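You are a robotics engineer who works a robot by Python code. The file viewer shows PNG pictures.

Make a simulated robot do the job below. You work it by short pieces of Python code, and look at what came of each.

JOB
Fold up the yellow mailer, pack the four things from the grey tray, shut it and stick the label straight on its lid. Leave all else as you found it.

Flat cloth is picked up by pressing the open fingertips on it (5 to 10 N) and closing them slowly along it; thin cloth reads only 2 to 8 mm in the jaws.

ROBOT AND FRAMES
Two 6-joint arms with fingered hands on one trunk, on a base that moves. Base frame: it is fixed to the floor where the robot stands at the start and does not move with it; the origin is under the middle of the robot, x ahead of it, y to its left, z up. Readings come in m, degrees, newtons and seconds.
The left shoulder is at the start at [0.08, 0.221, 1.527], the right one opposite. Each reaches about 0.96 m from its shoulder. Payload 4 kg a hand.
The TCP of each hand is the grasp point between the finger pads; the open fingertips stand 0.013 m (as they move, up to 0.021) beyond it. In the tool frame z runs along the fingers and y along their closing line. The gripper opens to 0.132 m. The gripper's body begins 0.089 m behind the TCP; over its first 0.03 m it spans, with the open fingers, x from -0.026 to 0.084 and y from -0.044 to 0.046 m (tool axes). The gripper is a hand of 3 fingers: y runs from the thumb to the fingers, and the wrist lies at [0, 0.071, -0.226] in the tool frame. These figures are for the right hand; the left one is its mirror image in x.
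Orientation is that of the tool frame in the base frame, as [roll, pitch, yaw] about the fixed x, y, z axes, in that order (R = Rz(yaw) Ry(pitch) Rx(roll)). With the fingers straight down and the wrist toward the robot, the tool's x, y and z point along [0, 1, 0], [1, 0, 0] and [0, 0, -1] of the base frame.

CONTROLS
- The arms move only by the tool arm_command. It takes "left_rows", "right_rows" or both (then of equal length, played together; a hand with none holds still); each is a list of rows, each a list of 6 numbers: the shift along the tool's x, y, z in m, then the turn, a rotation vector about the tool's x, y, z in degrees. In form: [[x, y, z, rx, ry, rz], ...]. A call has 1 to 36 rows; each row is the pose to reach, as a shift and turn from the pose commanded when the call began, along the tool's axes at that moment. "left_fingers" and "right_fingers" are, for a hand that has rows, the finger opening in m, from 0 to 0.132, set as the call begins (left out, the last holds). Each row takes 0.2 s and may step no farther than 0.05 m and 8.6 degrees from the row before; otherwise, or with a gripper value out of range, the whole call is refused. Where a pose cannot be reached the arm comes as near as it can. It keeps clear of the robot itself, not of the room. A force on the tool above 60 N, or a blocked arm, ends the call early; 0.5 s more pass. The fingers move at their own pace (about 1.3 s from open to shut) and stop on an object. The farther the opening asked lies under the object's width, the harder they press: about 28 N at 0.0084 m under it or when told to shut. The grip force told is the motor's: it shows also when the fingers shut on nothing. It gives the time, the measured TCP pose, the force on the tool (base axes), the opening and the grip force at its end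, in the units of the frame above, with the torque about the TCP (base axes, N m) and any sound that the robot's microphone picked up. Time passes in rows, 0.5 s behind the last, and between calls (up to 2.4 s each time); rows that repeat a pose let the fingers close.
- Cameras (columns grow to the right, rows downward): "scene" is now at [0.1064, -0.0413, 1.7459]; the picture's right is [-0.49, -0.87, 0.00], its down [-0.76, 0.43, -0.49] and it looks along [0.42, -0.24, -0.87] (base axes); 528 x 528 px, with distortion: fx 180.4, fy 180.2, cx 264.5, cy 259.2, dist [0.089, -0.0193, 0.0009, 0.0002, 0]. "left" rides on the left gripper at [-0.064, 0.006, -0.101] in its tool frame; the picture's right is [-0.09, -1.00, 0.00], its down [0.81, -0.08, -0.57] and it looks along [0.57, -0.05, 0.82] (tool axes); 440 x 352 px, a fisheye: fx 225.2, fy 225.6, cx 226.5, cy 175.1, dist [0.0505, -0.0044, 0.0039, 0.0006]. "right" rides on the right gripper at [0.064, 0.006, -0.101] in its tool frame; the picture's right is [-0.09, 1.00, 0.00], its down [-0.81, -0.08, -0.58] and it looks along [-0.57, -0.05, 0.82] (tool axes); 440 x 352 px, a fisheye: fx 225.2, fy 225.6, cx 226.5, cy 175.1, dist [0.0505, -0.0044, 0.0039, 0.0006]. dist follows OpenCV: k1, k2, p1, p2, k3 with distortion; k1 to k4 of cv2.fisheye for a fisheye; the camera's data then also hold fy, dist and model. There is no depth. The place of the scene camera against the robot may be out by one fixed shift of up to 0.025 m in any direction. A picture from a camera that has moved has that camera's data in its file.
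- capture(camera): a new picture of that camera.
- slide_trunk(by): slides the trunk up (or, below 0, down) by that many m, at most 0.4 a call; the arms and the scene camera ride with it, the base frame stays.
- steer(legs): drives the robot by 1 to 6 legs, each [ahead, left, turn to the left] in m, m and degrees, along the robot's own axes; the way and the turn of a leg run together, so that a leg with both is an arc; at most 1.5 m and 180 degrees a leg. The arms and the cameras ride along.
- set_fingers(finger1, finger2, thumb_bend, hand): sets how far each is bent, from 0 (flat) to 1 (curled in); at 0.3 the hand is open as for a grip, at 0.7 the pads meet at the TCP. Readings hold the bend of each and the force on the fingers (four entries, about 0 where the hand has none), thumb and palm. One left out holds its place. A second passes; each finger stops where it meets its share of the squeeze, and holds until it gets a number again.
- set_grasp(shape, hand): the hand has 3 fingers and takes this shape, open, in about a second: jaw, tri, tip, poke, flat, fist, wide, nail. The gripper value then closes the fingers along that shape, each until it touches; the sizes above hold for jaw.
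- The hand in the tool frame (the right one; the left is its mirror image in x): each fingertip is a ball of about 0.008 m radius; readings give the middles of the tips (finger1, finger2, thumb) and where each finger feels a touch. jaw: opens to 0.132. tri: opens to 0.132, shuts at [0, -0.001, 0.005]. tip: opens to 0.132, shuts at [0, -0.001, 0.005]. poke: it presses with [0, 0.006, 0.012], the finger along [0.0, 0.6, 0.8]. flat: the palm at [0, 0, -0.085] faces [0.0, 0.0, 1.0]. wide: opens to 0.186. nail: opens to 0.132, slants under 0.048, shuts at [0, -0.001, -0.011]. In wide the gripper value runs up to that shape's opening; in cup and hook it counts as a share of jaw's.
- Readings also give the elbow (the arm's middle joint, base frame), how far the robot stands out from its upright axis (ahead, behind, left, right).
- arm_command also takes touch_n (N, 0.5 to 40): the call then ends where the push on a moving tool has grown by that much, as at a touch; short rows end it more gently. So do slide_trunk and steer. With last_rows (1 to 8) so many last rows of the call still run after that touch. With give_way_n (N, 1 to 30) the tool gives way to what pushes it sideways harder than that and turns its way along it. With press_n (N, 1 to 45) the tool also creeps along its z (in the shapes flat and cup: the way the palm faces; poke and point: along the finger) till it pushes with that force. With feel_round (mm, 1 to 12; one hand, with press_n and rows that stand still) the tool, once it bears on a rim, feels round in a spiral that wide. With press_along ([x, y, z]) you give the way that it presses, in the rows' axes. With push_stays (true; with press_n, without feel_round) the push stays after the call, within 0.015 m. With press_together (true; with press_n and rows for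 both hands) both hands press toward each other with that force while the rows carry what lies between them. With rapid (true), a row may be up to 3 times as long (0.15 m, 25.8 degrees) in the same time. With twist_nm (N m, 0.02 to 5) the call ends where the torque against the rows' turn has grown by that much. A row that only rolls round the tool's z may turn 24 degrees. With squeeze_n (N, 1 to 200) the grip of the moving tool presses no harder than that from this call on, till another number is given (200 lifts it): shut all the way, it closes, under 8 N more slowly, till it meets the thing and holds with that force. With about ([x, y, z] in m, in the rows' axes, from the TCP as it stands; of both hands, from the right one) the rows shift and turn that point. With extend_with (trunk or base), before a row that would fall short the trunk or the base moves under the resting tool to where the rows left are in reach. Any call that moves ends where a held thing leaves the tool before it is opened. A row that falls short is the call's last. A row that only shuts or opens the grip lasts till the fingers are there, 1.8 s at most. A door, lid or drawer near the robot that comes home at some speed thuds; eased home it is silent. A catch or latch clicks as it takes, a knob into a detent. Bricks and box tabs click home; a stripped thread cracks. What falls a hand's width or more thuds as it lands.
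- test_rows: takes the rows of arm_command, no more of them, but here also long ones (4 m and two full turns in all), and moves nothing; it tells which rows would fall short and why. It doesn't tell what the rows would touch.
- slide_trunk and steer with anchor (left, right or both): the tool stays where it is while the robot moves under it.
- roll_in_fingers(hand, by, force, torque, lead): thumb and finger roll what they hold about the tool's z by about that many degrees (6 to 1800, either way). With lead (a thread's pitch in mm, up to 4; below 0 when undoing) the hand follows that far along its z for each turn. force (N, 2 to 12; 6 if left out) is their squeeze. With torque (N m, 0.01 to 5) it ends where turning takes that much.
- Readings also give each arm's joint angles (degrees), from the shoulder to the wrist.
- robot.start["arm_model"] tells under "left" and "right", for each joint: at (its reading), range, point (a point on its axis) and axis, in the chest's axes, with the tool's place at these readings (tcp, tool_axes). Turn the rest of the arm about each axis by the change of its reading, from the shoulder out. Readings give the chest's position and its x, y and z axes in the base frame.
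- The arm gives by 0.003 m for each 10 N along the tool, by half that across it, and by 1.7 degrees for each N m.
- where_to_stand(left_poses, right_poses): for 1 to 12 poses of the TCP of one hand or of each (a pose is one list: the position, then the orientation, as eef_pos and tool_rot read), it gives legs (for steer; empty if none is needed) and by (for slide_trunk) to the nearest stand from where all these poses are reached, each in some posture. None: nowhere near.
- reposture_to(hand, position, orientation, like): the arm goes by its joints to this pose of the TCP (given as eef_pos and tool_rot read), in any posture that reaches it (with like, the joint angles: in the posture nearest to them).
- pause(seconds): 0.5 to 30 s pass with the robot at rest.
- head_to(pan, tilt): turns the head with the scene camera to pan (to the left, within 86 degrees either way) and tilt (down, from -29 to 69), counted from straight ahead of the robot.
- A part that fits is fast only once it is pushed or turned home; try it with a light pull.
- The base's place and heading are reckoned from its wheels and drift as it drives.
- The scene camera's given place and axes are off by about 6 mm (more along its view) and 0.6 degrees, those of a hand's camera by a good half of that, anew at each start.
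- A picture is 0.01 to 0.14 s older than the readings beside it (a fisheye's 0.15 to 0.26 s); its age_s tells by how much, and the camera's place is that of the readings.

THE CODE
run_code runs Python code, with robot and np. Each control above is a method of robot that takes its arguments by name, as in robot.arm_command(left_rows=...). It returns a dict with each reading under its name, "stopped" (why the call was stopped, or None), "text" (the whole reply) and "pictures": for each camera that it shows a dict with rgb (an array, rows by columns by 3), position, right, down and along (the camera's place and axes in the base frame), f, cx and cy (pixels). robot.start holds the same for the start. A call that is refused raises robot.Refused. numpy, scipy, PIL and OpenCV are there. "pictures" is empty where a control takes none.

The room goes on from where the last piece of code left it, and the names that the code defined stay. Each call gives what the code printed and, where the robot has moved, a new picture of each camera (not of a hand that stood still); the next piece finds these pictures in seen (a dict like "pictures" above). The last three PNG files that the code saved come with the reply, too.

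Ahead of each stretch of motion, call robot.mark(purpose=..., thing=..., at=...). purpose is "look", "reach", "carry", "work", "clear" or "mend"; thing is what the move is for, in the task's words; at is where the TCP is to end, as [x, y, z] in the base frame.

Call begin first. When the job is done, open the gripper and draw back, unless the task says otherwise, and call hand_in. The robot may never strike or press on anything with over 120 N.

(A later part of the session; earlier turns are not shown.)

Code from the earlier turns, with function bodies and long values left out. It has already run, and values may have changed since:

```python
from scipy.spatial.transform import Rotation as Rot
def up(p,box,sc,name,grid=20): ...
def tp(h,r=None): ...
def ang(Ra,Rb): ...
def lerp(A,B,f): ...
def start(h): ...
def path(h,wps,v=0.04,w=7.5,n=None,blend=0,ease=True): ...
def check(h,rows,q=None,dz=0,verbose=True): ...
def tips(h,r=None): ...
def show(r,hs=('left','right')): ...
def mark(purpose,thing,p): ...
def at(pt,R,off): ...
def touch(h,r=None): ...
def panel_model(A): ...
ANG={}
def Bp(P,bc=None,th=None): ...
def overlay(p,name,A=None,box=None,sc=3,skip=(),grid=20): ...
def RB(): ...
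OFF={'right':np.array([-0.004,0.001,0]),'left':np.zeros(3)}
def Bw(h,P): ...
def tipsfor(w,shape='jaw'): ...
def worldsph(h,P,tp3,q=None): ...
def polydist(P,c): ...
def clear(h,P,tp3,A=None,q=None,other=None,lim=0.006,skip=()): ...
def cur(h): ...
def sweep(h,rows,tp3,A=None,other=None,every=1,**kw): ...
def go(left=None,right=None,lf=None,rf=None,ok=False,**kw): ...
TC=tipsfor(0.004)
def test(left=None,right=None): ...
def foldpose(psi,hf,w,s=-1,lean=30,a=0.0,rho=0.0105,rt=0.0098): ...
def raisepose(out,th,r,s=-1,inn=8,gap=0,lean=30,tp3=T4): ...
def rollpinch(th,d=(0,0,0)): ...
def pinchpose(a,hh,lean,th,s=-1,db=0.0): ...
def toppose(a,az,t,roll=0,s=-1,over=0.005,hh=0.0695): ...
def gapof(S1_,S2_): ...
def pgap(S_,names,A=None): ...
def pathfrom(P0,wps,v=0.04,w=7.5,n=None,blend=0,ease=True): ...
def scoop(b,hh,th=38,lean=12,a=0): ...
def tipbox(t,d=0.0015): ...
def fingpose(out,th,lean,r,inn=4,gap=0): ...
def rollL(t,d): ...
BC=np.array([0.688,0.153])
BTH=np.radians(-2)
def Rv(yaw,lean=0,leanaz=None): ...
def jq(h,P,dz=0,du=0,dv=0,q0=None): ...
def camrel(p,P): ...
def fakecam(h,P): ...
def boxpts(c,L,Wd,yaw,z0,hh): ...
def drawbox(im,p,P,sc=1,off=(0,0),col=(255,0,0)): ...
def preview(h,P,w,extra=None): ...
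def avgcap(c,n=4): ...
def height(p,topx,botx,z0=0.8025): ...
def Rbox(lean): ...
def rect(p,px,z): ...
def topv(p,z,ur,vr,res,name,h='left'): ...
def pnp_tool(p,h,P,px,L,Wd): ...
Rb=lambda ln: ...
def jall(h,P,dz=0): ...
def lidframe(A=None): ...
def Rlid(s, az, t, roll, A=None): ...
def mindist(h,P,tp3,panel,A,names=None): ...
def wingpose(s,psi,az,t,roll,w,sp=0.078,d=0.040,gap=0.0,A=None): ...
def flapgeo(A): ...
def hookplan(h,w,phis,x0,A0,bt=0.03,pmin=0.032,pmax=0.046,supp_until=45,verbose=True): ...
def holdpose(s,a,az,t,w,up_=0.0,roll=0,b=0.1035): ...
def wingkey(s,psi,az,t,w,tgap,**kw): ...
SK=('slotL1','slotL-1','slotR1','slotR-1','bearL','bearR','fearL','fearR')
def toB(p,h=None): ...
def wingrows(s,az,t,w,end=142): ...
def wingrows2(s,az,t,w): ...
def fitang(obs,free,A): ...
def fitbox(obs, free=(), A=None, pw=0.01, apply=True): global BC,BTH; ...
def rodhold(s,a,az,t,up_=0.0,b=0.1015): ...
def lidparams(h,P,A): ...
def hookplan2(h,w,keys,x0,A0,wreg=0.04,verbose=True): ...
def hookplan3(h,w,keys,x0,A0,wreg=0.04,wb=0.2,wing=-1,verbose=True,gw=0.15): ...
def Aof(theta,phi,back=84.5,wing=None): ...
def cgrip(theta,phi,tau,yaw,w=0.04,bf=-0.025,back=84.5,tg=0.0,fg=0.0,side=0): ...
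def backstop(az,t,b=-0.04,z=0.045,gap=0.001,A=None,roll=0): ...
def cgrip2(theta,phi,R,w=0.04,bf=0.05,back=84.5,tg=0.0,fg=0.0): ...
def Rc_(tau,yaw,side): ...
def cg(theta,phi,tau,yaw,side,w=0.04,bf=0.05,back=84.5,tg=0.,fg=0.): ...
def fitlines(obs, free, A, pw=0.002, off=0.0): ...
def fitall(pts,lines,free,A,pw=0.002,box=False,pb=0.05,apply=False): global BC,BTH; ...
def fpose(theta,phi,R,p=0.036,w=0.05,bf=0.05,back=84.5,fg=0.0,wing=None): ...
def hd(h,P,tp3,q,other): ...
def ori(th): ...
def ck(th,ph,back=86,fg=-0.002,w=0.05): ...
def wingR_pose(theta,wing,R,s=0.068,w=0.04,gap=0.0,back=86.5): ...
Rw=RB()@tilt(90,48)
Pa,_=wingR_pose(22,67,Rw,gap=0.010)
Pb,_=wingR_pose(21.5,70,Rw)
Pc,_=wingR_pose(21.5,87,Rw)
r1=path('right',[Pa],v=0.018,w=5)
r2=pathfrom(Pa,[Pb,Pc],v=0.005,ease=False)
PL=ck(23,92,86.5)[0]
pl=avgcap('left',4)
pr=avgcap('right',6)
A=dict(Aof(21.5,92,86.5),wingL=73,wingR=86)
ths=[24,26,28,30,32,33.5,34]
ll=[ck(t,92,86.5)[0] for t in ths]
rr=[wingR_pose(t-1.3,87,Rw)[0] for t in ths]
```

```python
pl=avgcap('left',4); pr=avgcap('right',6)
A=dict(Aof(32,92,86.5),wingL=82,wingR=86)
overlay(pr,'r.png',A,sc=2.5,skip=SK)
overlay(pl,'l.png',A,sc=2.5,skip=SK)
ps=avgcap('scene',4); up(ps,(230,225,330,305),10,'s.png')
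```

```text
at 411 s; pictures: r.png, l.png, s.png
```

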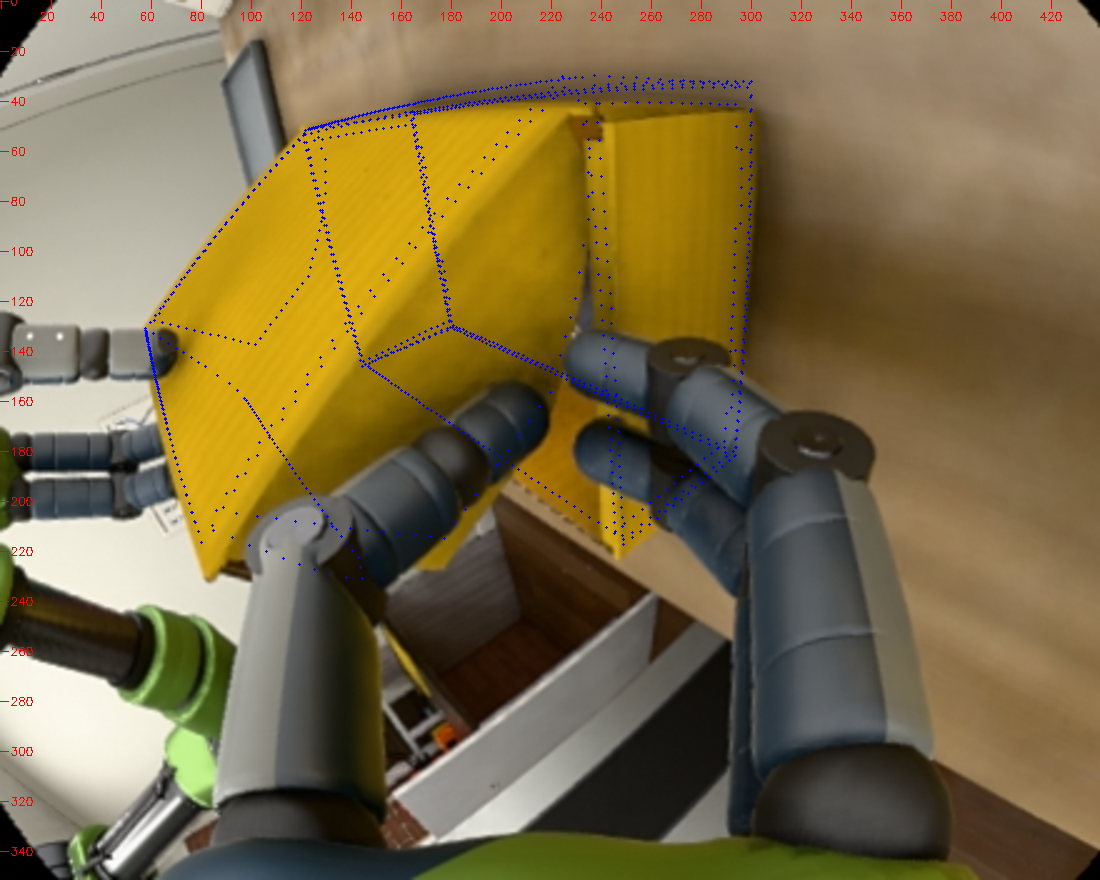

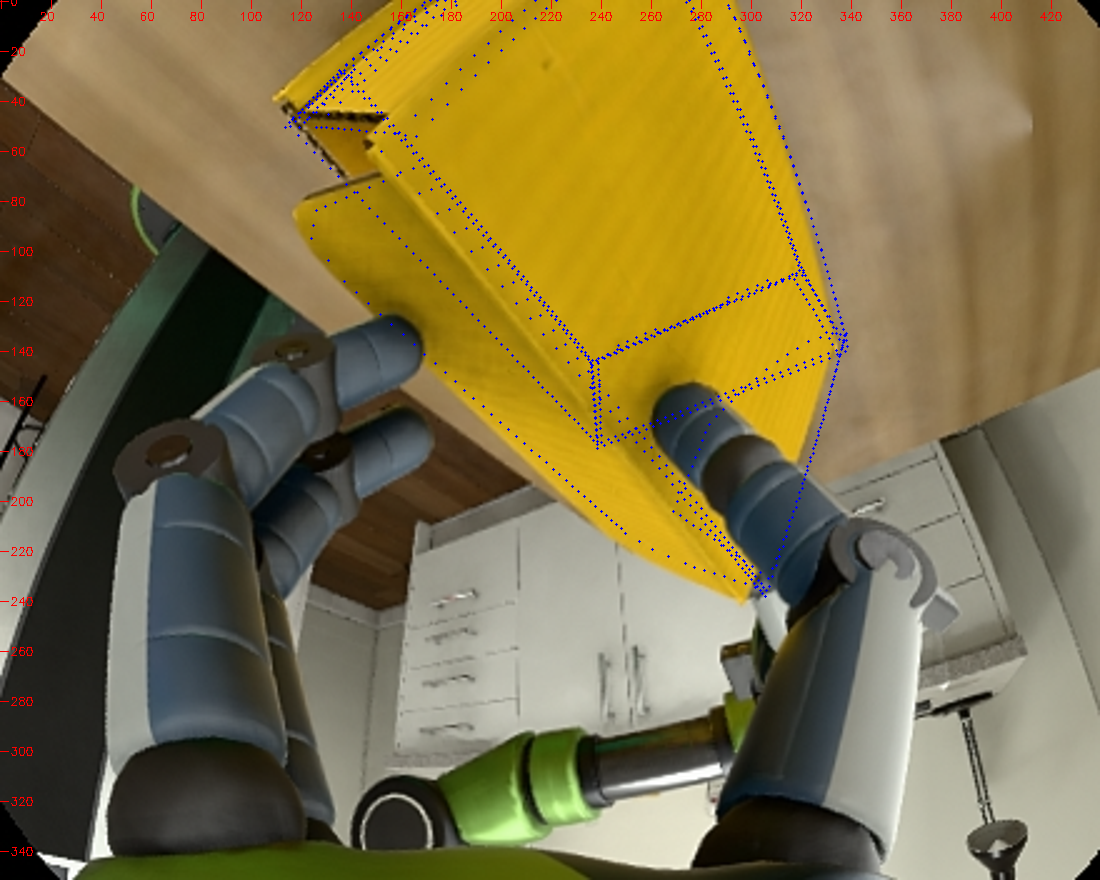

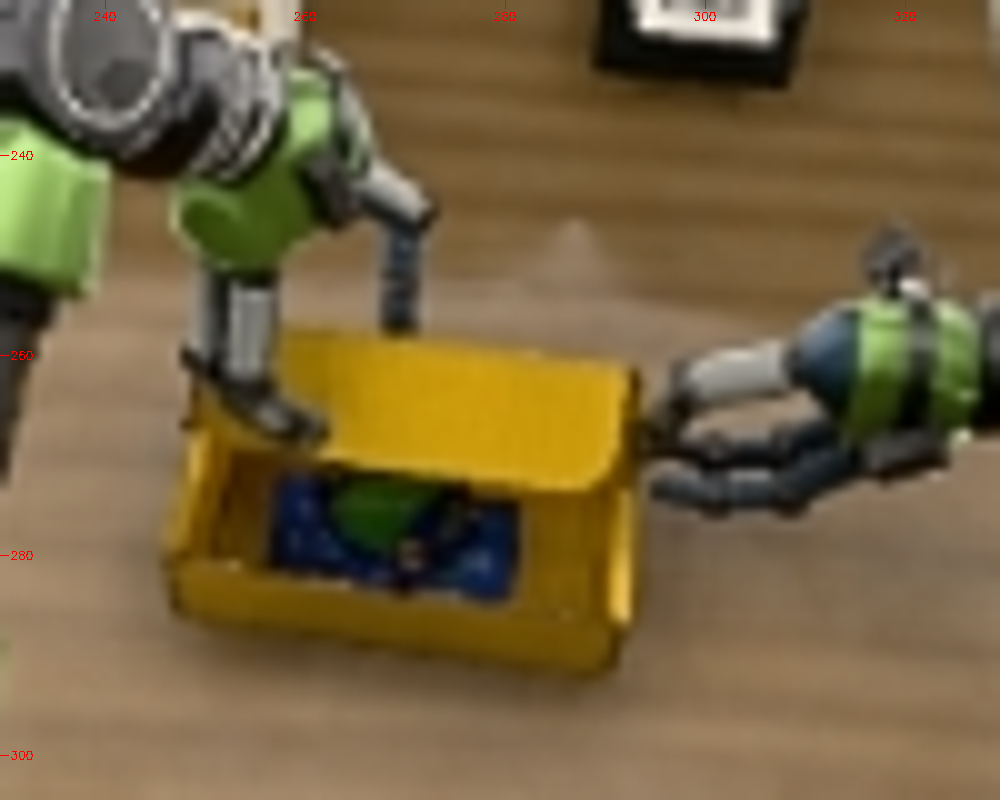

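```python
pts=[(pr,'right','outR',2,(247.5,223.5)),(pr,'right','back',2,(237,41.5)),(pr,'right','back',3,(122,52)),(pr,'right',None,[0.068,-0.107,-0.002],(302.5,42.5)),
     (pr,'right','lid',2,(82.5,232.5)),(pr,'right','lid',3,(57.5,131)),(pl,'left','lid',3,(145.5,57)),(pl,'left','lid',2,(297.5,241)),(pl,'left','wingL',6,(119,45.5)),(pl,'left','back',2,(335,140)),(pl,'left','outL',2,(110,39.5)),(pr,'right','wingR',6,(176.5,227.5))]
lines=[(pl,'left','flap',(4,5),[(145,124),(180,158),(220,196)])]
A1=fitall(pts,lines,['back','lid','flap','wingL','wingR'],Aof(32,92,87,wing=85),box=True,apply=True)
ANG.update(A1)
H,es,ef,eb=lidframe(A1); K,dv,nv=flapgeo(A1)
print(BC,np.degrees(BTH))
print('K',K.round(4),'tips (p,n,b)',((tips('left')-K-OFF['left'])@np.array([dv,nv,eb]).T).round(4))
print('tips (es,ef)',((tips('left')-K-OFF['left'])@np.array([es,ef]).T).round(4))
overlay(pl,'l.png',A1,sc=2.5,skip=SK); overlay(pr,'r.png',A1,sc=2.5,skip=SK)
```

```text
{'back': 88.4, 'lid': 33.5, 'flap': 91.8, 'wingL': 80.4, 'wingR': 81.5} theta 31.9 box [-1.97  2.36 -2.47] res [-4.0, -2.7, 0.5, 4.2, -1.1, -0.2, -0.8, -1.2, 1.5, -5.3, -1.0, 0.7, 1.4, 0.7, -0.4, 0.3, 0.8, -0.6, -2.6, 1.9, 0.6, 5.5, 1.9, -1.7, 0.5, -0.0, -0.6]
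[0.7    0.1438] -6.311469405967048
K [0.7018 0.1435 0.9725] tips (p,n,b) [[ 0.0373  0.008   0.0572]
 [ 0.0439  0.0198  0.0372]
 [-0.008  -0.0133  0.01  ]]
tips (es,ef) [[ 0.0068  0.0375]
 [ 0.0184  0.0445]
 [-0.0131 -0.0085]]
at 411 s; pictures: l.png, r.png
```

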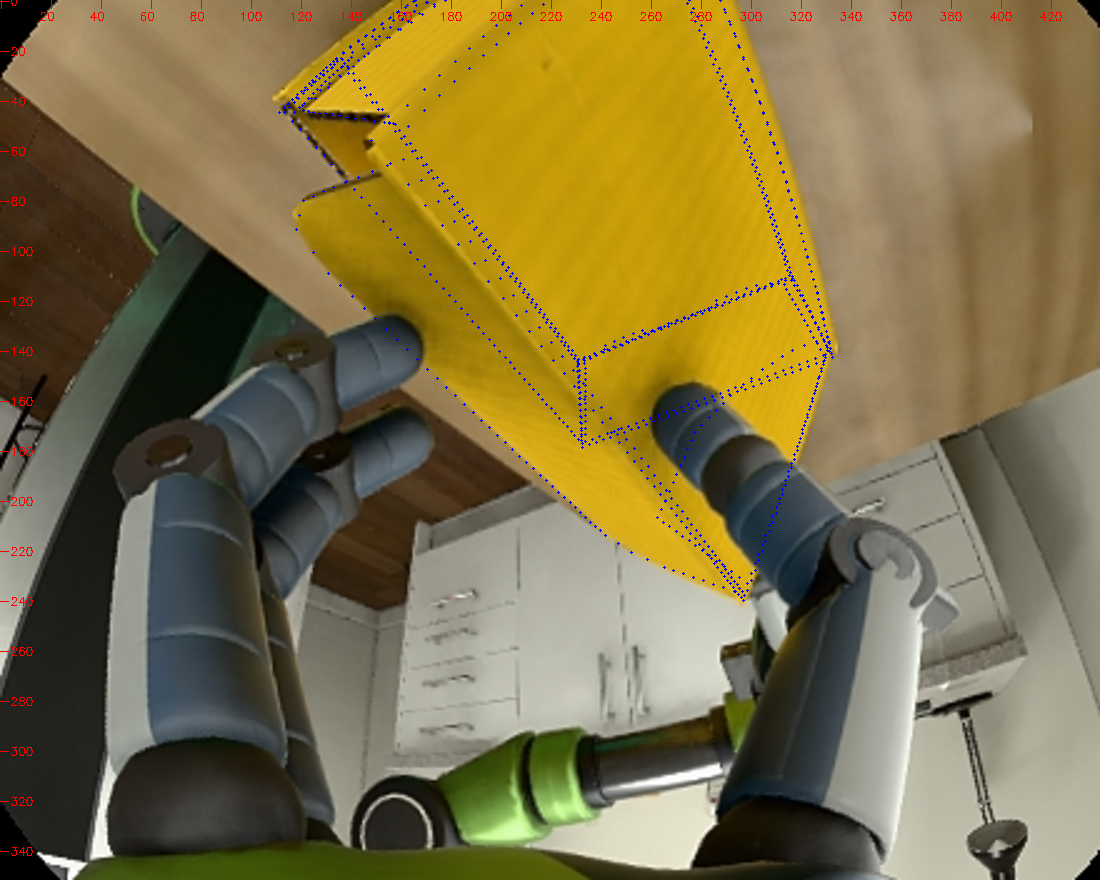

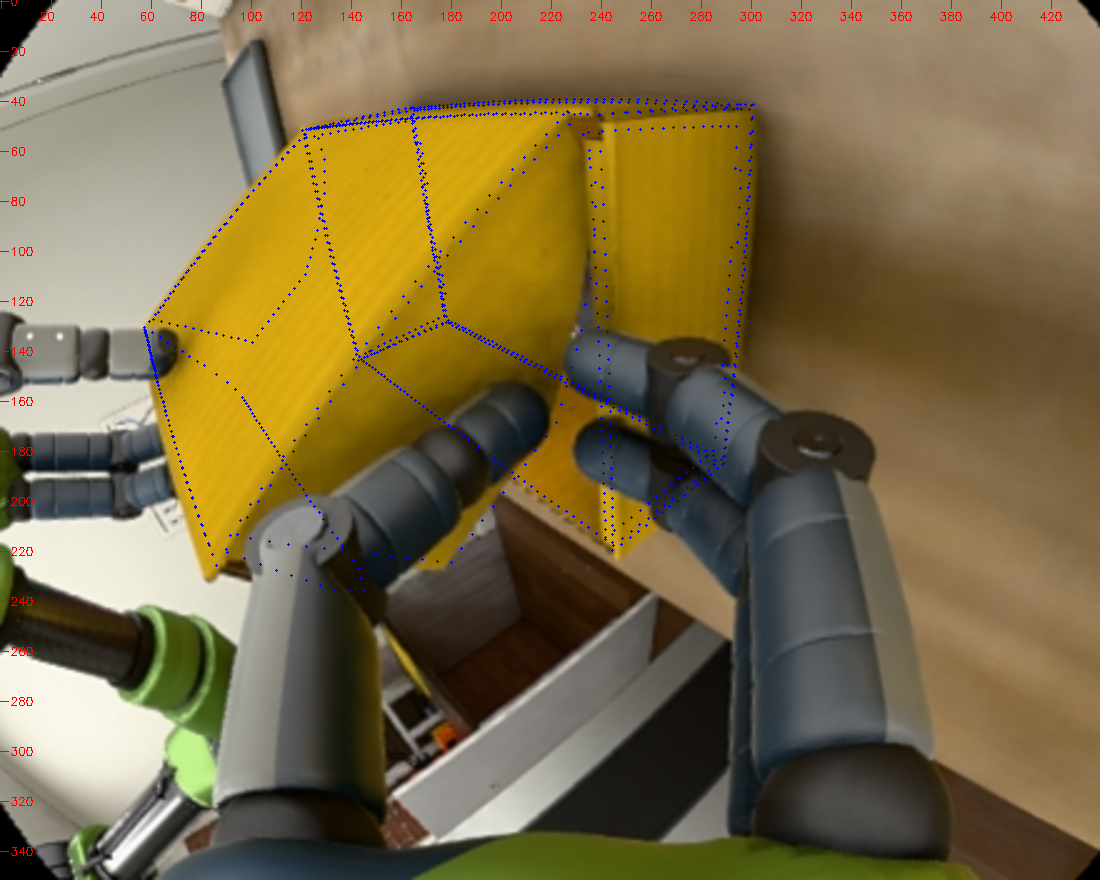

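```python
def nos(theta,phi,w=0.05,q=0.013,bt=0.010,bf=0.057,back=88,tef=-0.0085,fn=0.0075,dyaw=0,o=None):
    A=Aof(theta,phi,back,wing=float(np.interp(theta,[32,50,90],[81,85,87]))); H,es,ef,eb=lidframe(A); K,dv,nv=flapgeo(A); K=K+OFF['left']
    t3=tipsfor(w); D=np.linalg.norm(t3[1]-t3[2]); T=K-q*es+tef*ef+bt*eb
    F0=K+fn*nv+bf*eb; e=F0-T; pp=-(e@dv)+np.sqrt((e@dv)**2-e@e+D*D); Fp=F0+pp*dv
    ta,ya,si=ori(theta) if o is None else o; R=RB()@Rc_(ta,ya+dyaw,si); a=R@(t3[1]-t3[2]); b=Fp-T; ax=np.cross(a,b); an=np.arctan2(np.linalg.norm(ax),a@b)
    R=Rot.from_rotvec(ax/np.linalg.norm(ax)*an).as_matrix()@R
    return at(T,R,t3[2]),A,(round(pp,4),round(np.degrees(an),1))
P0=start('left'); 
for th,ph,w in ((32,92,.05),(37,93,.05),(42,94,.05),(52,96,.046),(62,97.5,.046),(66,97.5,.046),(71,97.5,.046)):
    P,A,i=nos(th,ph,w); q=jq('left',P); print(th,P[0].round(4),i,q,round(ang(P[1],P0[1]),1),clear('left',P,tipsfor(w),A,q,skip=SK))
print(P0[0],tp('left')[0])
P42,A42,_=nos(42,94); oth=worldsph('left',P42,tipsfor(0.05),jq('left',P42))
for az,t,b in ((90,30,0.03),(90,30,0.045),(85,35,0.04),(85,35,0.055),(90,22,0.045)):
    P=backstop(az,t,b=b,z=0.05,A=A42); q=jq('right',P)
    n,c,r=worldsph('right',P,TC); d=polydist(Bp(panel_model(A42)['back'])+OFF['right'],c)-r; i=d.argmin()
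    print(az,t,b,P[0].round(3),q,hd('right',P,TC,q,oth) if q is not None else None,n[i],toB(c[i],'right').round(3))
```

```text
32 [0.6923 0.175  0.9694] (np.float64(0.0367), np.float64(2.2)) [-10.  17. 101.  32. -83. 163.] 0.5 {'thm-lid': 4, 'tht-lid': 1, 'thm-flap': 6, 'f2m-flap': 4, 'tht-flap': 5, 'f2t-flap': 0}
37 [0.6838 0.1762 0.9619] (np.float64(0.0369), np.float64(2.5)) [ -9.  13. 104.  34. -80. 160.] 4.0 {'thm-lid': 5, 'tht-lid': 1, 'f2m-flap': 3, 'tht-flap': 5, 'f2t-flap': 0}
42 [0.676  0.1773 0.9536] (np.float64(0.0371), np.float64(2.8)) [ -9.   9. 106.  37. -76. 157.] 8.3 {'thm-lid': 5, 'tht-lid': 1, 'f2m-flap': 3, 'tht-flap': 5, 'f2t-flap': 0}
52 [0.6646 0.1788 0.9378] (np.float64(0.0312), np.float64(0.9)) [ -8.   5. 107.  42. -71. 148.] 14.4 {'thm-lid': 5, 'tht-lid': 1, 'f2m-flap': 3, 'tht-flap': 5, 'f2t-flap': 0}
62 [0.6543 0.1805 0.9178] (np.float64(0.0314), np.float64(1.5)) [ -6.  -1. 107.  50. -65. 136.] 22.3 {'thm-lid': 5, 'tht-lid': 1, 'f2m-flap': 3, 'tht-flap': 5, 'f2t-flap': 0}
66 [0.6511 0.1809 0.9095] (np.float64(0.0314), np.float64(1.6)) [ -5.  -3. 107.  54. -62. 131.] 25.4 {'thm-lid': 5, 'tht-lid': 1, 'f2m-flap': 3, 'tht-flap': 5, 'f2t-flap': 0}
71 [0.6479 0.1815 0.8989] (np.float64(0.0314), np.float64(3.1)) [ -5.  -5. 106.  58. -60. 124.] 29.1 {'f2m-front': 5, 'f2t-front': 3, 'thm-lid': 5, 'tht-lid': 1, 'f2m-flap': 2, 'tht-flap': 5, 'f2t-flap': 0}
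[0.6923 0.1749 0.9683] [0.6924 0.1747 0.9694]
90 30 0.03 [0.795 0.17  0.863] [ -8.  34.  46.  72. -75.  85.] (np.float64(0.045), 'palm', 'thm') f2m [ 0.079 -0.002  0.062]
90 30 0.045 [0.797 0.185 0.863] [-10.  35.  44.  72. -73.  85.] (np.float64(0.039), 'wrist', 'thm') f2m [0.079 0.013 0.062]
85 35 0.04 [0.8   0.179 0.864] [ -8.  32.  47.  78. -70.  83.] (np.float64(0.046), 'palm', 'thm') f2m [ 0.079 -0.001  0.064]
85 35 0.055 [0.802 0.193 0.864] [-10.  33.  45.  78. -69.  83.] (np.float64(0.039), 'wrist', 'thm') f2m [0.079 0.014 0.064]
90 22 0.045 [0.797 0.186 0.862] [-12.  36.  47.  63. -72.  92.] (np.float64(0.032), 'wrist', 'thm') f2m [0.079 0.019 0.063]
at 411 s; pictures: none, as the robot has not moved
```

```python
for az,t,b,z in ((90,30,0.07,0.05),(90,28,0.06,0.056),(95,28,0.055,0.056),(100,25,0.05,0.056),(90,25,0.065,0.058)):
    P=backstop(az,t,b=b,z=z,A=A42); q=jq('right',P)
    n,c,r=worldsph('right',P,TC); d=polydist(Bp(panel_model(A42)['back'])+OFF['right'],c)-r; idx=np.argsort(d)[:4]
    print(az,t,b,P[0].round(3),q,hd('right',P,TC,q,oth) if q is not None else None,[(n[i],round(d[i]*1000,1),toB(c[i],'right').round(3).tolist()) for i in idx])
```

```text
90 30 0.07 [0.799 0.21  0.863] [-12.  37.  41.  73. -71.  84.] (np.float64(0.033), 'wrist', 'thm') [('f2m', np.float64(2.2), [0.079, 0.038, 0.062]), ('f2m', np.float64(2.3), [0.079, 0.043, 0.059]), ('f2m', np.float64(2.4), [0.079, 0.047, 0.056]), ('f2m', np.float64(2.5), [0.079, 0.053, 0.055])]
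90 28 0.06 [0.798 0.2   0.869] [-12.  36.  45.  70. -72.  87.] (np.float64(0.032), 'wrist', 'thm') [('f2m', np.float64(2.3), [0.079, 0.038, 0.063]), ('f2m', np.float64(2.3), [0.079, 0.043, 0.061]), ('f2m', np.float64(2.3), [0.079, 0.049, 0.059]), ('f2m', np.float64(2.4), [0.079, 0.054, 0.058])]
95 28 0.055 [0.796 0.195 0.869] [-11.  39.  39.  70. -76.  83.] (np.float64(0.037), 'wrist', 'thm') [('f2m', np.float64(1.9), [0.079, 0.048, 0.058]), ('f2t', np.float64(2.3), [0.079, 0.054, 0.056]), ('f2m', np.float64(2.3), [0.08, 0.043, 0.059]), ('f2m', np.float64(2.8), [0.08, 0.037, 0.061])]
100 25 0.05 [0.794 0.191 0.868] [-11.  43.  34.  67. -79.  80.] (np.float64(0.039), 'wrist', 'thm') [('f2t', np.float64(1.9), [0.078, 0.048, 0.056]), ('f2m', np.float64(2.0), [0.079, 0.042, 0.058]), ('f2m', np.float64(2.9), [0.08, 0.037, 0.06]), ('f2m', np.float64(3.8), [0.081, 0.032, 0.062])]
90 25 0.065 [0.799 0.205 0.87 ] [-13.  36.  46.  66. -71.  90.] (np.float64(0.03), 'wrist', 'thm') [('f2m', np.float64(2.2), [0.079, 0.054, 0.062]), ('f2m', np.float64(2.3), [0.079, 0.059, 0.06]), ('f2m', np.float64(2.4), [0.079, 0.048, 0.064]), ('f2m', np.float64(2.9), [0.079, 0.043, 0.066])]
at 411 s; pictures: none, as the robot has not moved
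```

```python
PB=backstop(90,28,b=0.06,z=0.054,A=A42,gap=0.005)
pr0=start('right')
H,es,ef,eb=lidframe(ANG)
def swing(P,dth):
    Rr=Rot.from_rotvec(-eb*np.radians(dth)).as_matrix(); return (H+Rr@(P[0]-H),P[1])
f1=[swing(pr0,1.5),swing(pr0,3.5),swing(pr0,5.5)]; f1[-1]=(f1[-1][0]-0.003*eb,f1[-1][1])
Rm=lerp(pr0,PB,0.5)[1]
wp=[(Bw('right',[0.015,-0.145,0.095]),lerp(pr0,PB,0.15)[1]),(Bw('right',[0.10,-0.145,0.085]),Rm),(Bw('right',[0.118,-0.06,0.075]),PB[1]),(PB[0]+RB()@np.array([0.008,-0.02,0.002]),PB[1]),PB]
rr=f1+pathfrom(f1[-1],wp,v=0.034,blend=10)
ths=[33.5,35.5,37.5,39.5,41,42]
ll=[nos(t,92+(t-32)*0.2)[0] for t in ths]
print(len(rr)); sweep('right',rr[3:],TC,A42,other=oth,skip=SK,lim=0.008); test(left=ll+[ll[-1]]*(len(rr)-len(ll)),right=rr)
```

```text
14
right rows 11 err 0.0000 margin 14 jump 9 q end [-12.  37.  43.  70. -71.  86.]
    10 {'f2m-back': 5, 'f2t-back': 6, 'f2m-lid': 5, 'f2t-lid': 7}
every row is in reach
left fingertips at the last pose, as now bent (base frame): [[0.69, -0.027, 0.939], [0.669, -0.038, 0.945], [0.71, -0.089, 0.956]]
right fingertips at the last pose, as now bent (base frame): [[0.829, -0.093, 0.858], [0.807, -0.083, 0.859], [0.826, -0.072, 0.87]]
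at 411 s; pictures: scene
```

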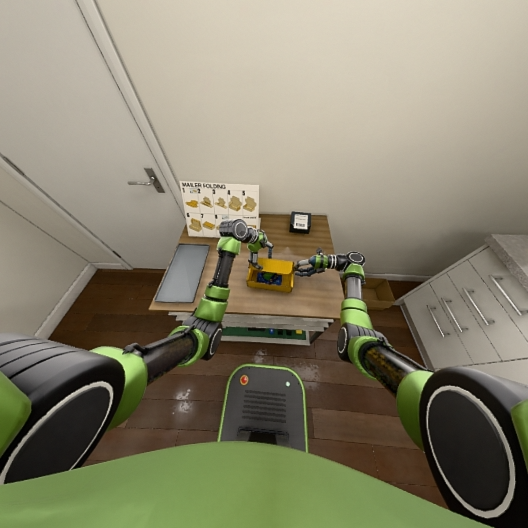

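```python
mark('work','mailer lid',ll[-1][0])
r=go(left=ll,right=rr); print(touch('left'),touch('right'))
print([l for l in r['text'].split('\n') if 'mean force' in l.lower()])
```

```text
t 414.4 stopped: None
  > left joints allow a turn about the tool's z of: [70.0, -10.0]
  > right joints allow a turn about the tool's z of: [60.0, -20.0]
  left p [0.6747 0.1787 0.955 ] z [-0.04 -0.33 -0.94] y [-0.73  0.66 -0.2 ] F [-2.1 -0.2  3.8] w 0.0494 ff [2.9, 0.0, 0.1, 0.0, 0.7, 0.1] q [ -8.   9. 106.  37. -76. 156.]
     tips [[0.6594, 0.2059, 0.9404], [0.6419, 0.19, 0.9469], [0.6994, 0.1552, 0.9578]]
  right p [0.8008 0.2002 0.8656] z [ 0.05  0.47 -0.88] y [-0.1  -0.88 -0.47] F [ 2.7 -1.2 -0.2] w 0.0048 ff [0.0, 1.8, 0.0, 0.1, 0.1, 0.0] q [-12.  37.  43.  70. -72.  86.]
     tips [[0.8124, 0.1928, 0.8557], [0.7877, 0.1944, 0.8552], [0.8016, 0.2122, 0.8672]]
[([0.6606, 0.2064, 0.9295], [-0.0161, 0.0334, 0.0155]), None, ([0.6931, 0.1558, 0.9524], [0.0023, -0.0279, 0.0092])] [None, ([0.7792, 0.1727, 0.8619], [-0.0185, 0.0279, -0.0107]), None]
[]
at 414 s; pictures: scene, right, left
```

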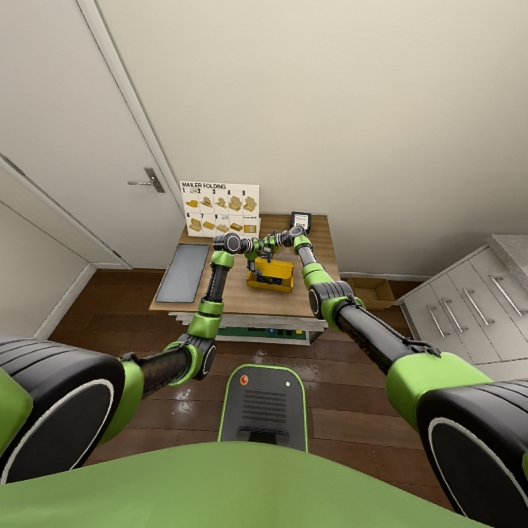

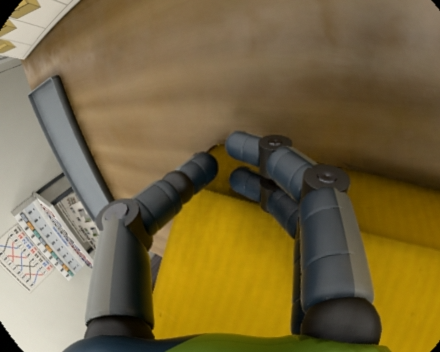

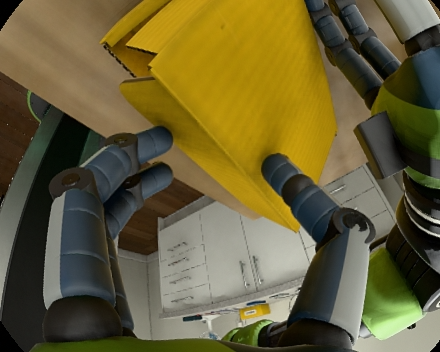

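```python
pl=avgcap('left',4); pr=avgcap('right',6)
overlay(pr,'r.png',A42,sc=2.5,skip=SK)
overlay(pl,'l.png',A42,sc=2.5,skip=SK)
ps=avgcap('scene',4); up(ps,(230,225,330,305),10,'s.png')
```

```text
at 414 s; pictures: r.png, l.png, s.png
```

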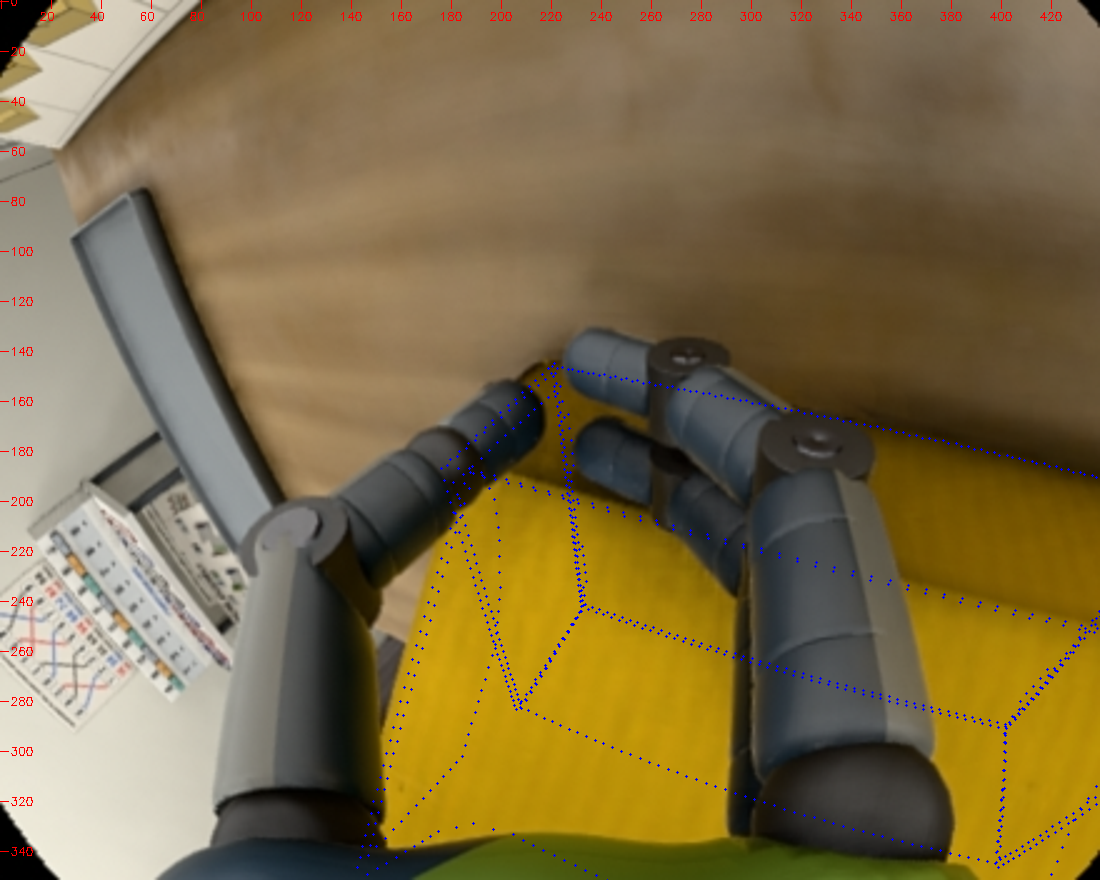

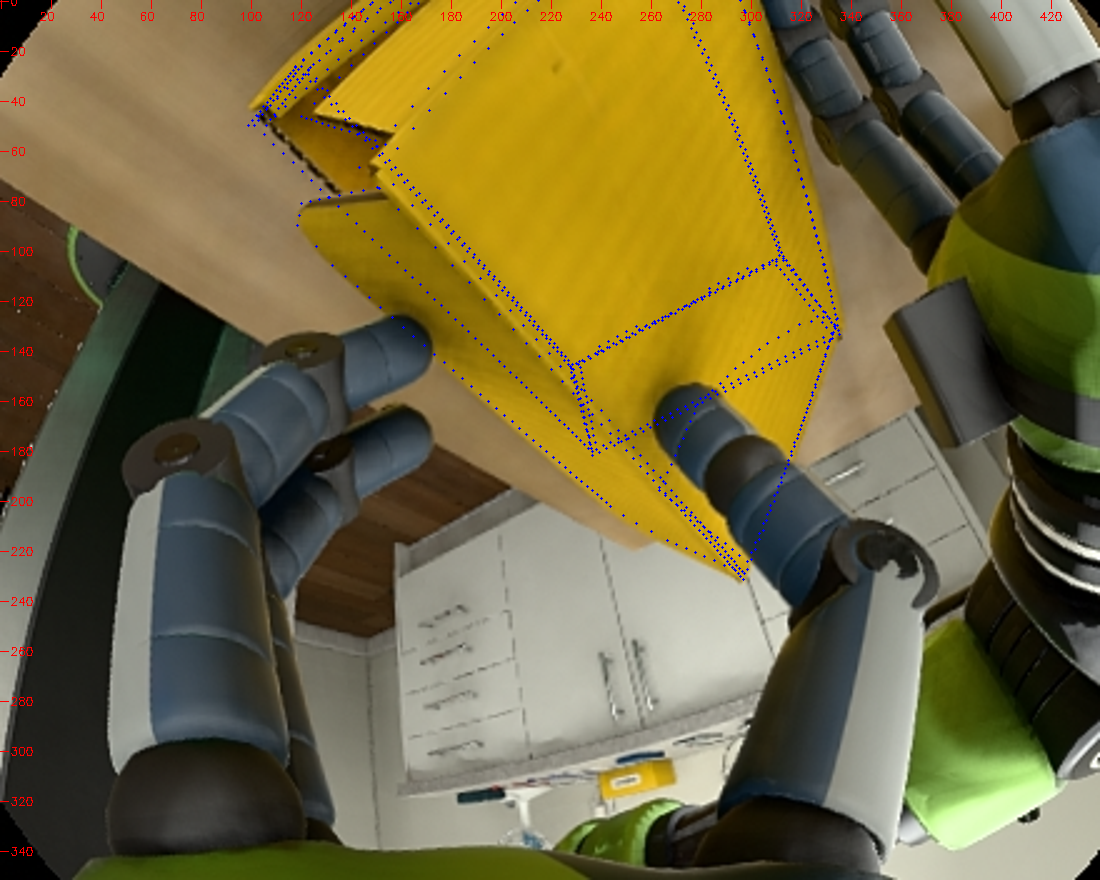

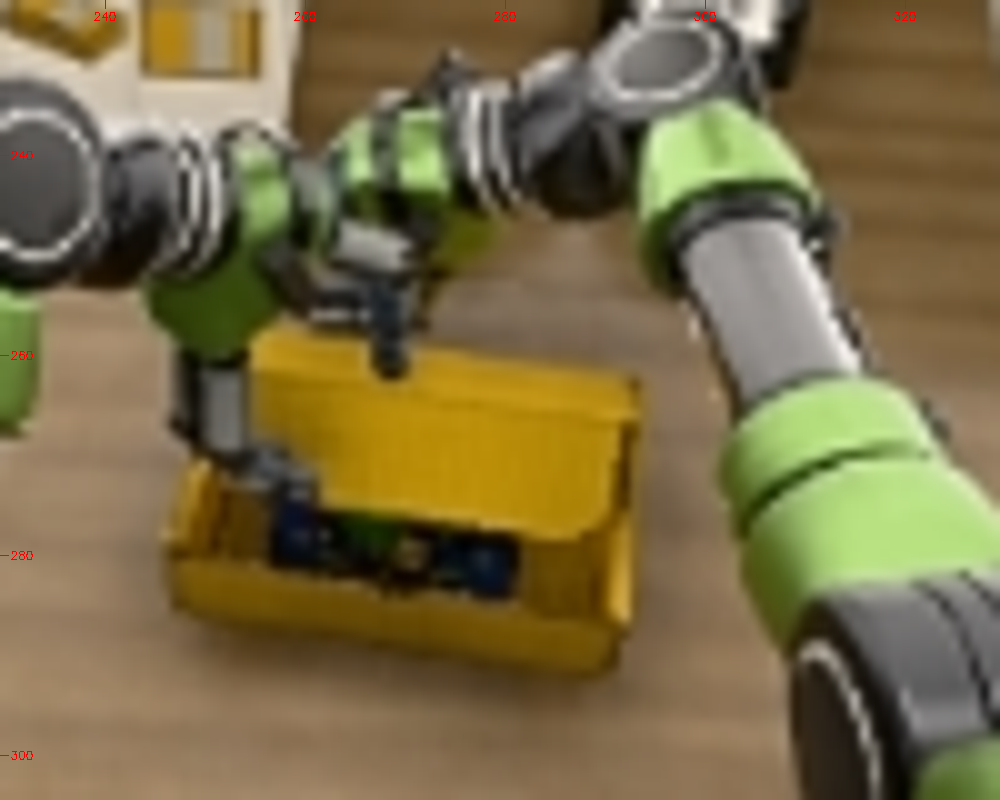

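```python
pts=[(pl,'left','lid',3,(147.5,66.5)),(pl,'left','lid',2,(298,232.5)),(pl,'left','wingL',6,(125,45)),(pl,'left','back',2,(336,133.5)),(pl,'left','outL',2,(99.5,43))]
lines=[(pl,'left','flap',(4,5),[(145,117),(180,146),(220,183)]),(pl,'left','front',(2,3),[(115,57),(133,76)]),(pr,'right','lid',(0,1),[(215,195),(380,238),(430,248)]),(pr,'right','base',(0,1),[(350,169),(430,189)]),(pl,'left','lid',(0,1),[(305,5),(320,52),(331,100)])]
A1=fitall(pts,lines,['back','lid','flap','wingL','front'],dict(A42),box=True,apply=False,pb=0.3,pw=0.05)
```

```text
{'back': 88.1, 'lid': 44.7, 'flap': 92.2, 'wingL': 84.6, 'front': 89.5} theta 42.8 box [ 2.16 -0.64 -0.64] res [0.3, -2.5, -1.3, -1.0, 0.2, -0.2, 0.4, -0.7, 1.7, 4.2, -0.7, 1.0, -0.2, 0.4, -0.4, 1.8, 0.7, -1.1, 0.3, 1.6, -2.7, -2.5, -1.2]
at 414 s; pictures: none, as the robot has not moved
```

```python
A1=fitall(pts,lines,['back','lid','flap','wingL','front'],dict(A42),box=True,apply=True,pb=0.3,pw=0.05); ANG.update(A1)
H,es,ef,eb=lidframe(A1); K,dv,nv=flapgeo(A1)
print('tips (p,n,b)',((tips('left')-K-OFF['left'])@np.array([dv,nv,eb]).T).round(4))
print('tips (es,ef)',((tips('left')-K-OFF['left'])@np.array([es,ef]).T).round(4))
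P0=start('left'); Tn=P0[0]+tipsfor(0.05)@P0[1].T-K-OFF['left']
print('nominal',(Tn@np.array([dv,nv,eb]).T).round(4),(Tn@np.array([es,ef]).T).round(4))
overlay(pl,'l.png',A1,sc=2.5,skip=SK)
```

```text
{'back': 88.1, 'lid': 44.7, 'flap': 92.2, 'wingL': 84.6, 'front': 89.5} theta 42.8 box [ 2.16 -0.64 -0.64] res [0.3, -2.5, -1.3, -1.0, 0.2, -0.2, 0.4, -0.7, 1.7, 4.2, -0.7, 1.0, -0.2, 0.4, -0.4, 1.8, 0.7, -1.1, 0.3, 1.6, -2.7, -2.5, -1.2]
tips (p,n,b) [[ 0.0367  0.01    0.0571]
 [ 0.043   0.0255  0.0393]
 [-0.0081 -0.0101  0.0117]]
tips (es,ef) [[ 0.0085  0.037 ]
 [ 0.0238  0.0439]
 [-0.0098 -0.0085]]
nominal [[ 0.0435  0.0246  0.0399]
 [ 0.0379  0.01    0.058 ]
 [-0.0074 -0.0109  0.0116]] [[ 0.0229  0.0444]
 [ 0.0085  0.0383]
 [-0.0106 -0.0078]]
at 414 s; pictures: l.png
```

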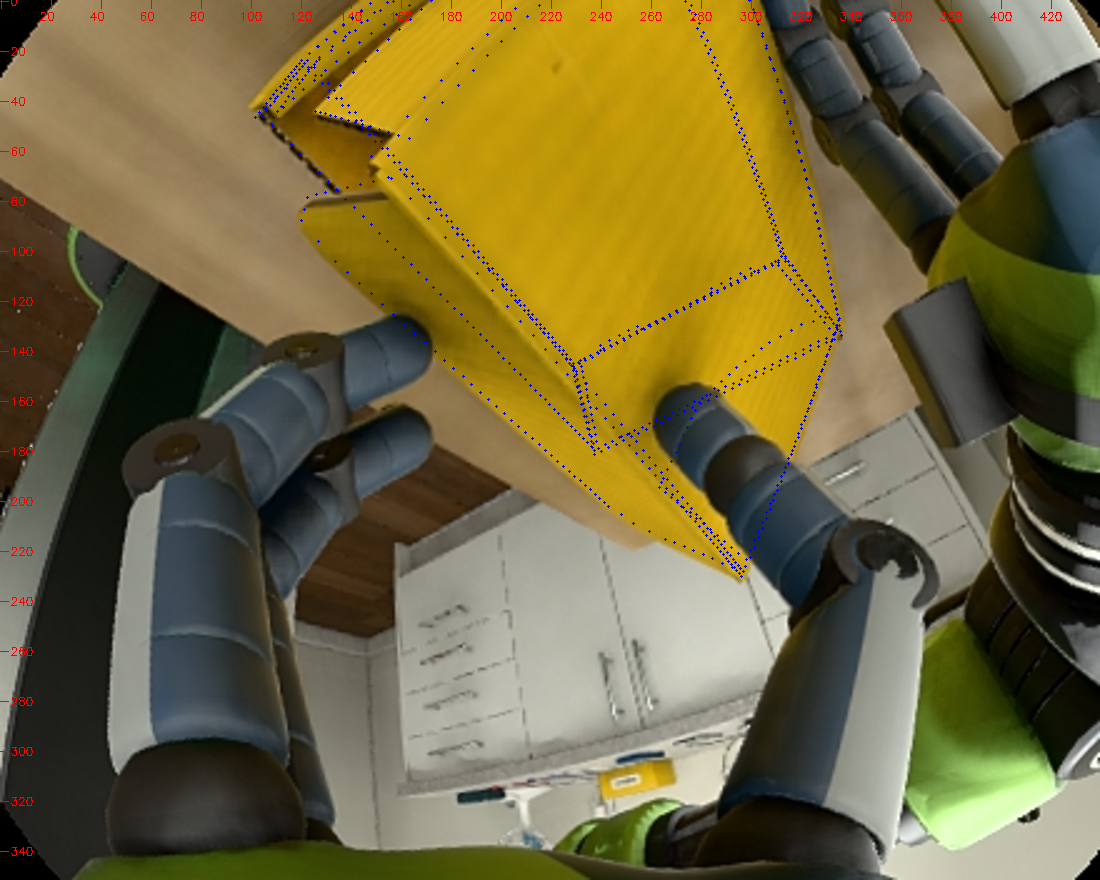

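```python
kw=dict(q=0.0125,bt=0.0116,bf=0.058,tef=-0.008,fn=0.009,back=88.1)
seq=[(44,93.5,0.0485),(46.5,95,0.047),(49.5,96.5,0.046),(52.5,97.5,0.046),(55.5,98.5,0.046),(58,99,0.046),(59.7,99.5,0.046),(60.5,99.5,0.046)]
ll=[]
for th,ph,w in seq:
    P,A,i=nos(th,ph,w,**kw); ll.append(P); print(th,P[0].round(4),i)
A60=A
check('left',ll); print(clear('left',P,tipsfor(0.046),A,jq('left',P),other=cur('right'),skip=SK))
mark('work','mailer lid and tuck flap',ll[-1][0])
r=go(left=ll,lf=0.046); print(touch('left'),touch('right')); show(r,['right'])
```

```text
44 [0.6754 0.1785 0.9515] (np.float64(0.0354), np.float64(1.9))
46.5 [0.6728 0.1789 0.9475] (np.float64(0.0332), np.float64(0.9))
49.5 [0.6694 0.1795 0.9424] (np.float64(0.0319), np.float64(0.4))
52.5 [0.6657 0.1801 0.9365] (np.float64(0.032), np.float64(0.1))
55.5 [0.6624 0.1807 0.9305] (np.float64(0.0322), np.float64(0.2))
58 [0.6599 0.1811 0.9254] (np.float64(0.0323), np.float64(0.3))
59.7 [0.6583 0.1814 0.9219] (np.float64(0.0324), np.float64(0.5))
60.5 [0.6576 0.1815 0.9203] (np.float64(0.0324), np.float64(0.5))
left rows 8 err 0.0000 margin 16 jump 4 q end [ -6.   0. 107.  51. -65. 137.]
{'thm-lid': 4, 'tht-lid': 0, 'thm-flap': 6, 'f2m-flap': 4, 'tht-flap': 5, 'f2t-flap': 1}
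t 416.6 stopped: None
  > left joints allow a turn about the tool's z of: [80.0, -20.0]
  left p [0.6602 0.1818 0.9202] z [ 0.1  -0.43 -0.9 ] y [-0.6   0.69 -0.4 ] F [-2.3  1.8  2.3] w 0.0452 ff [3.8, 0.0, 0.0, 0.0, 1.1, 0.1] q [ -6.   0. 106.  51. -66. 136.]
     tips [[0.6499, 0.2096, 0.9011], [0.6338, 0.1929, 0.9064], [0.6785, 0.1593, 0.928]]
[([0.6551, 0.2083, 0.8922], [-0.0167, 0.0326, 0.0132]), None, ([0.6757, 0.1593, 0.9215], [0.001, -0.0254, 0.0101])] [None, ([0.7781, 0.1733, 0.8632], [-0.0193, 0.0272, -0.0117]), None]
t 416.6 stopped: None
  > left joints allow a turn about the tool's z of: [80.0, -20.0]
  right p [0.8004 0.2006 0.8657] z [ 0.05  0.47 -0.88] y [-0.1  -0.88 -0.47] F [ 2.4 -0.6 -1.2] w 0.0041 ff [0.0, 2.2, 0.0, 0.1, 0.0, 0.0] q [-12.  37.  43.  70. -72.  86.]
     tips [[0.812, 0.1932, 0.8558], [0.7886, 0.1958, 0.8567], [0.8012, 0.2126, 0.8673]]
at 417 s; pictures: scene, left
```

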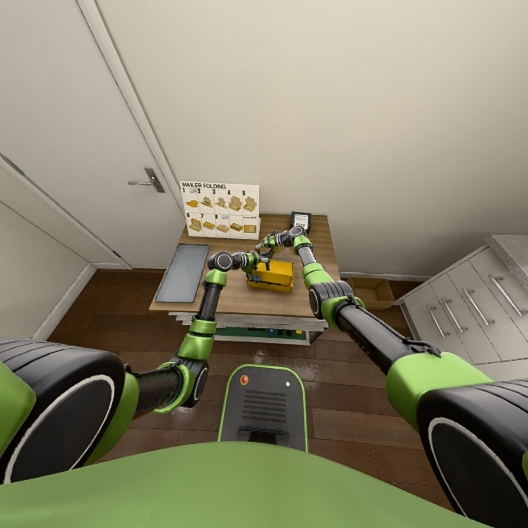

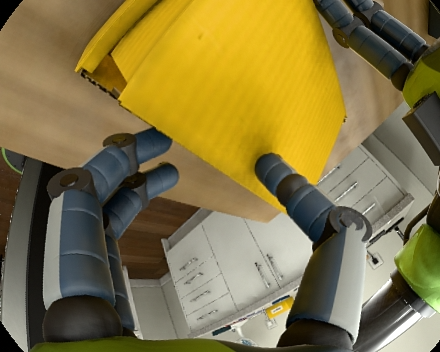

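```python
pl=avgcap('left',5); pr=avgcap('right',4)
overlay(pl,'l.png',A60,box=(60,0,360,260),sc=3.6,skip=SK)
up(pl,(60,0,360,260),3.6,'l2.png')
ps=avgcap('scene',6); up(ps,(230,235,320,305),11,'s.png')
```

```text
at 417 s; pictures: l.png, l2.png, s.png
```

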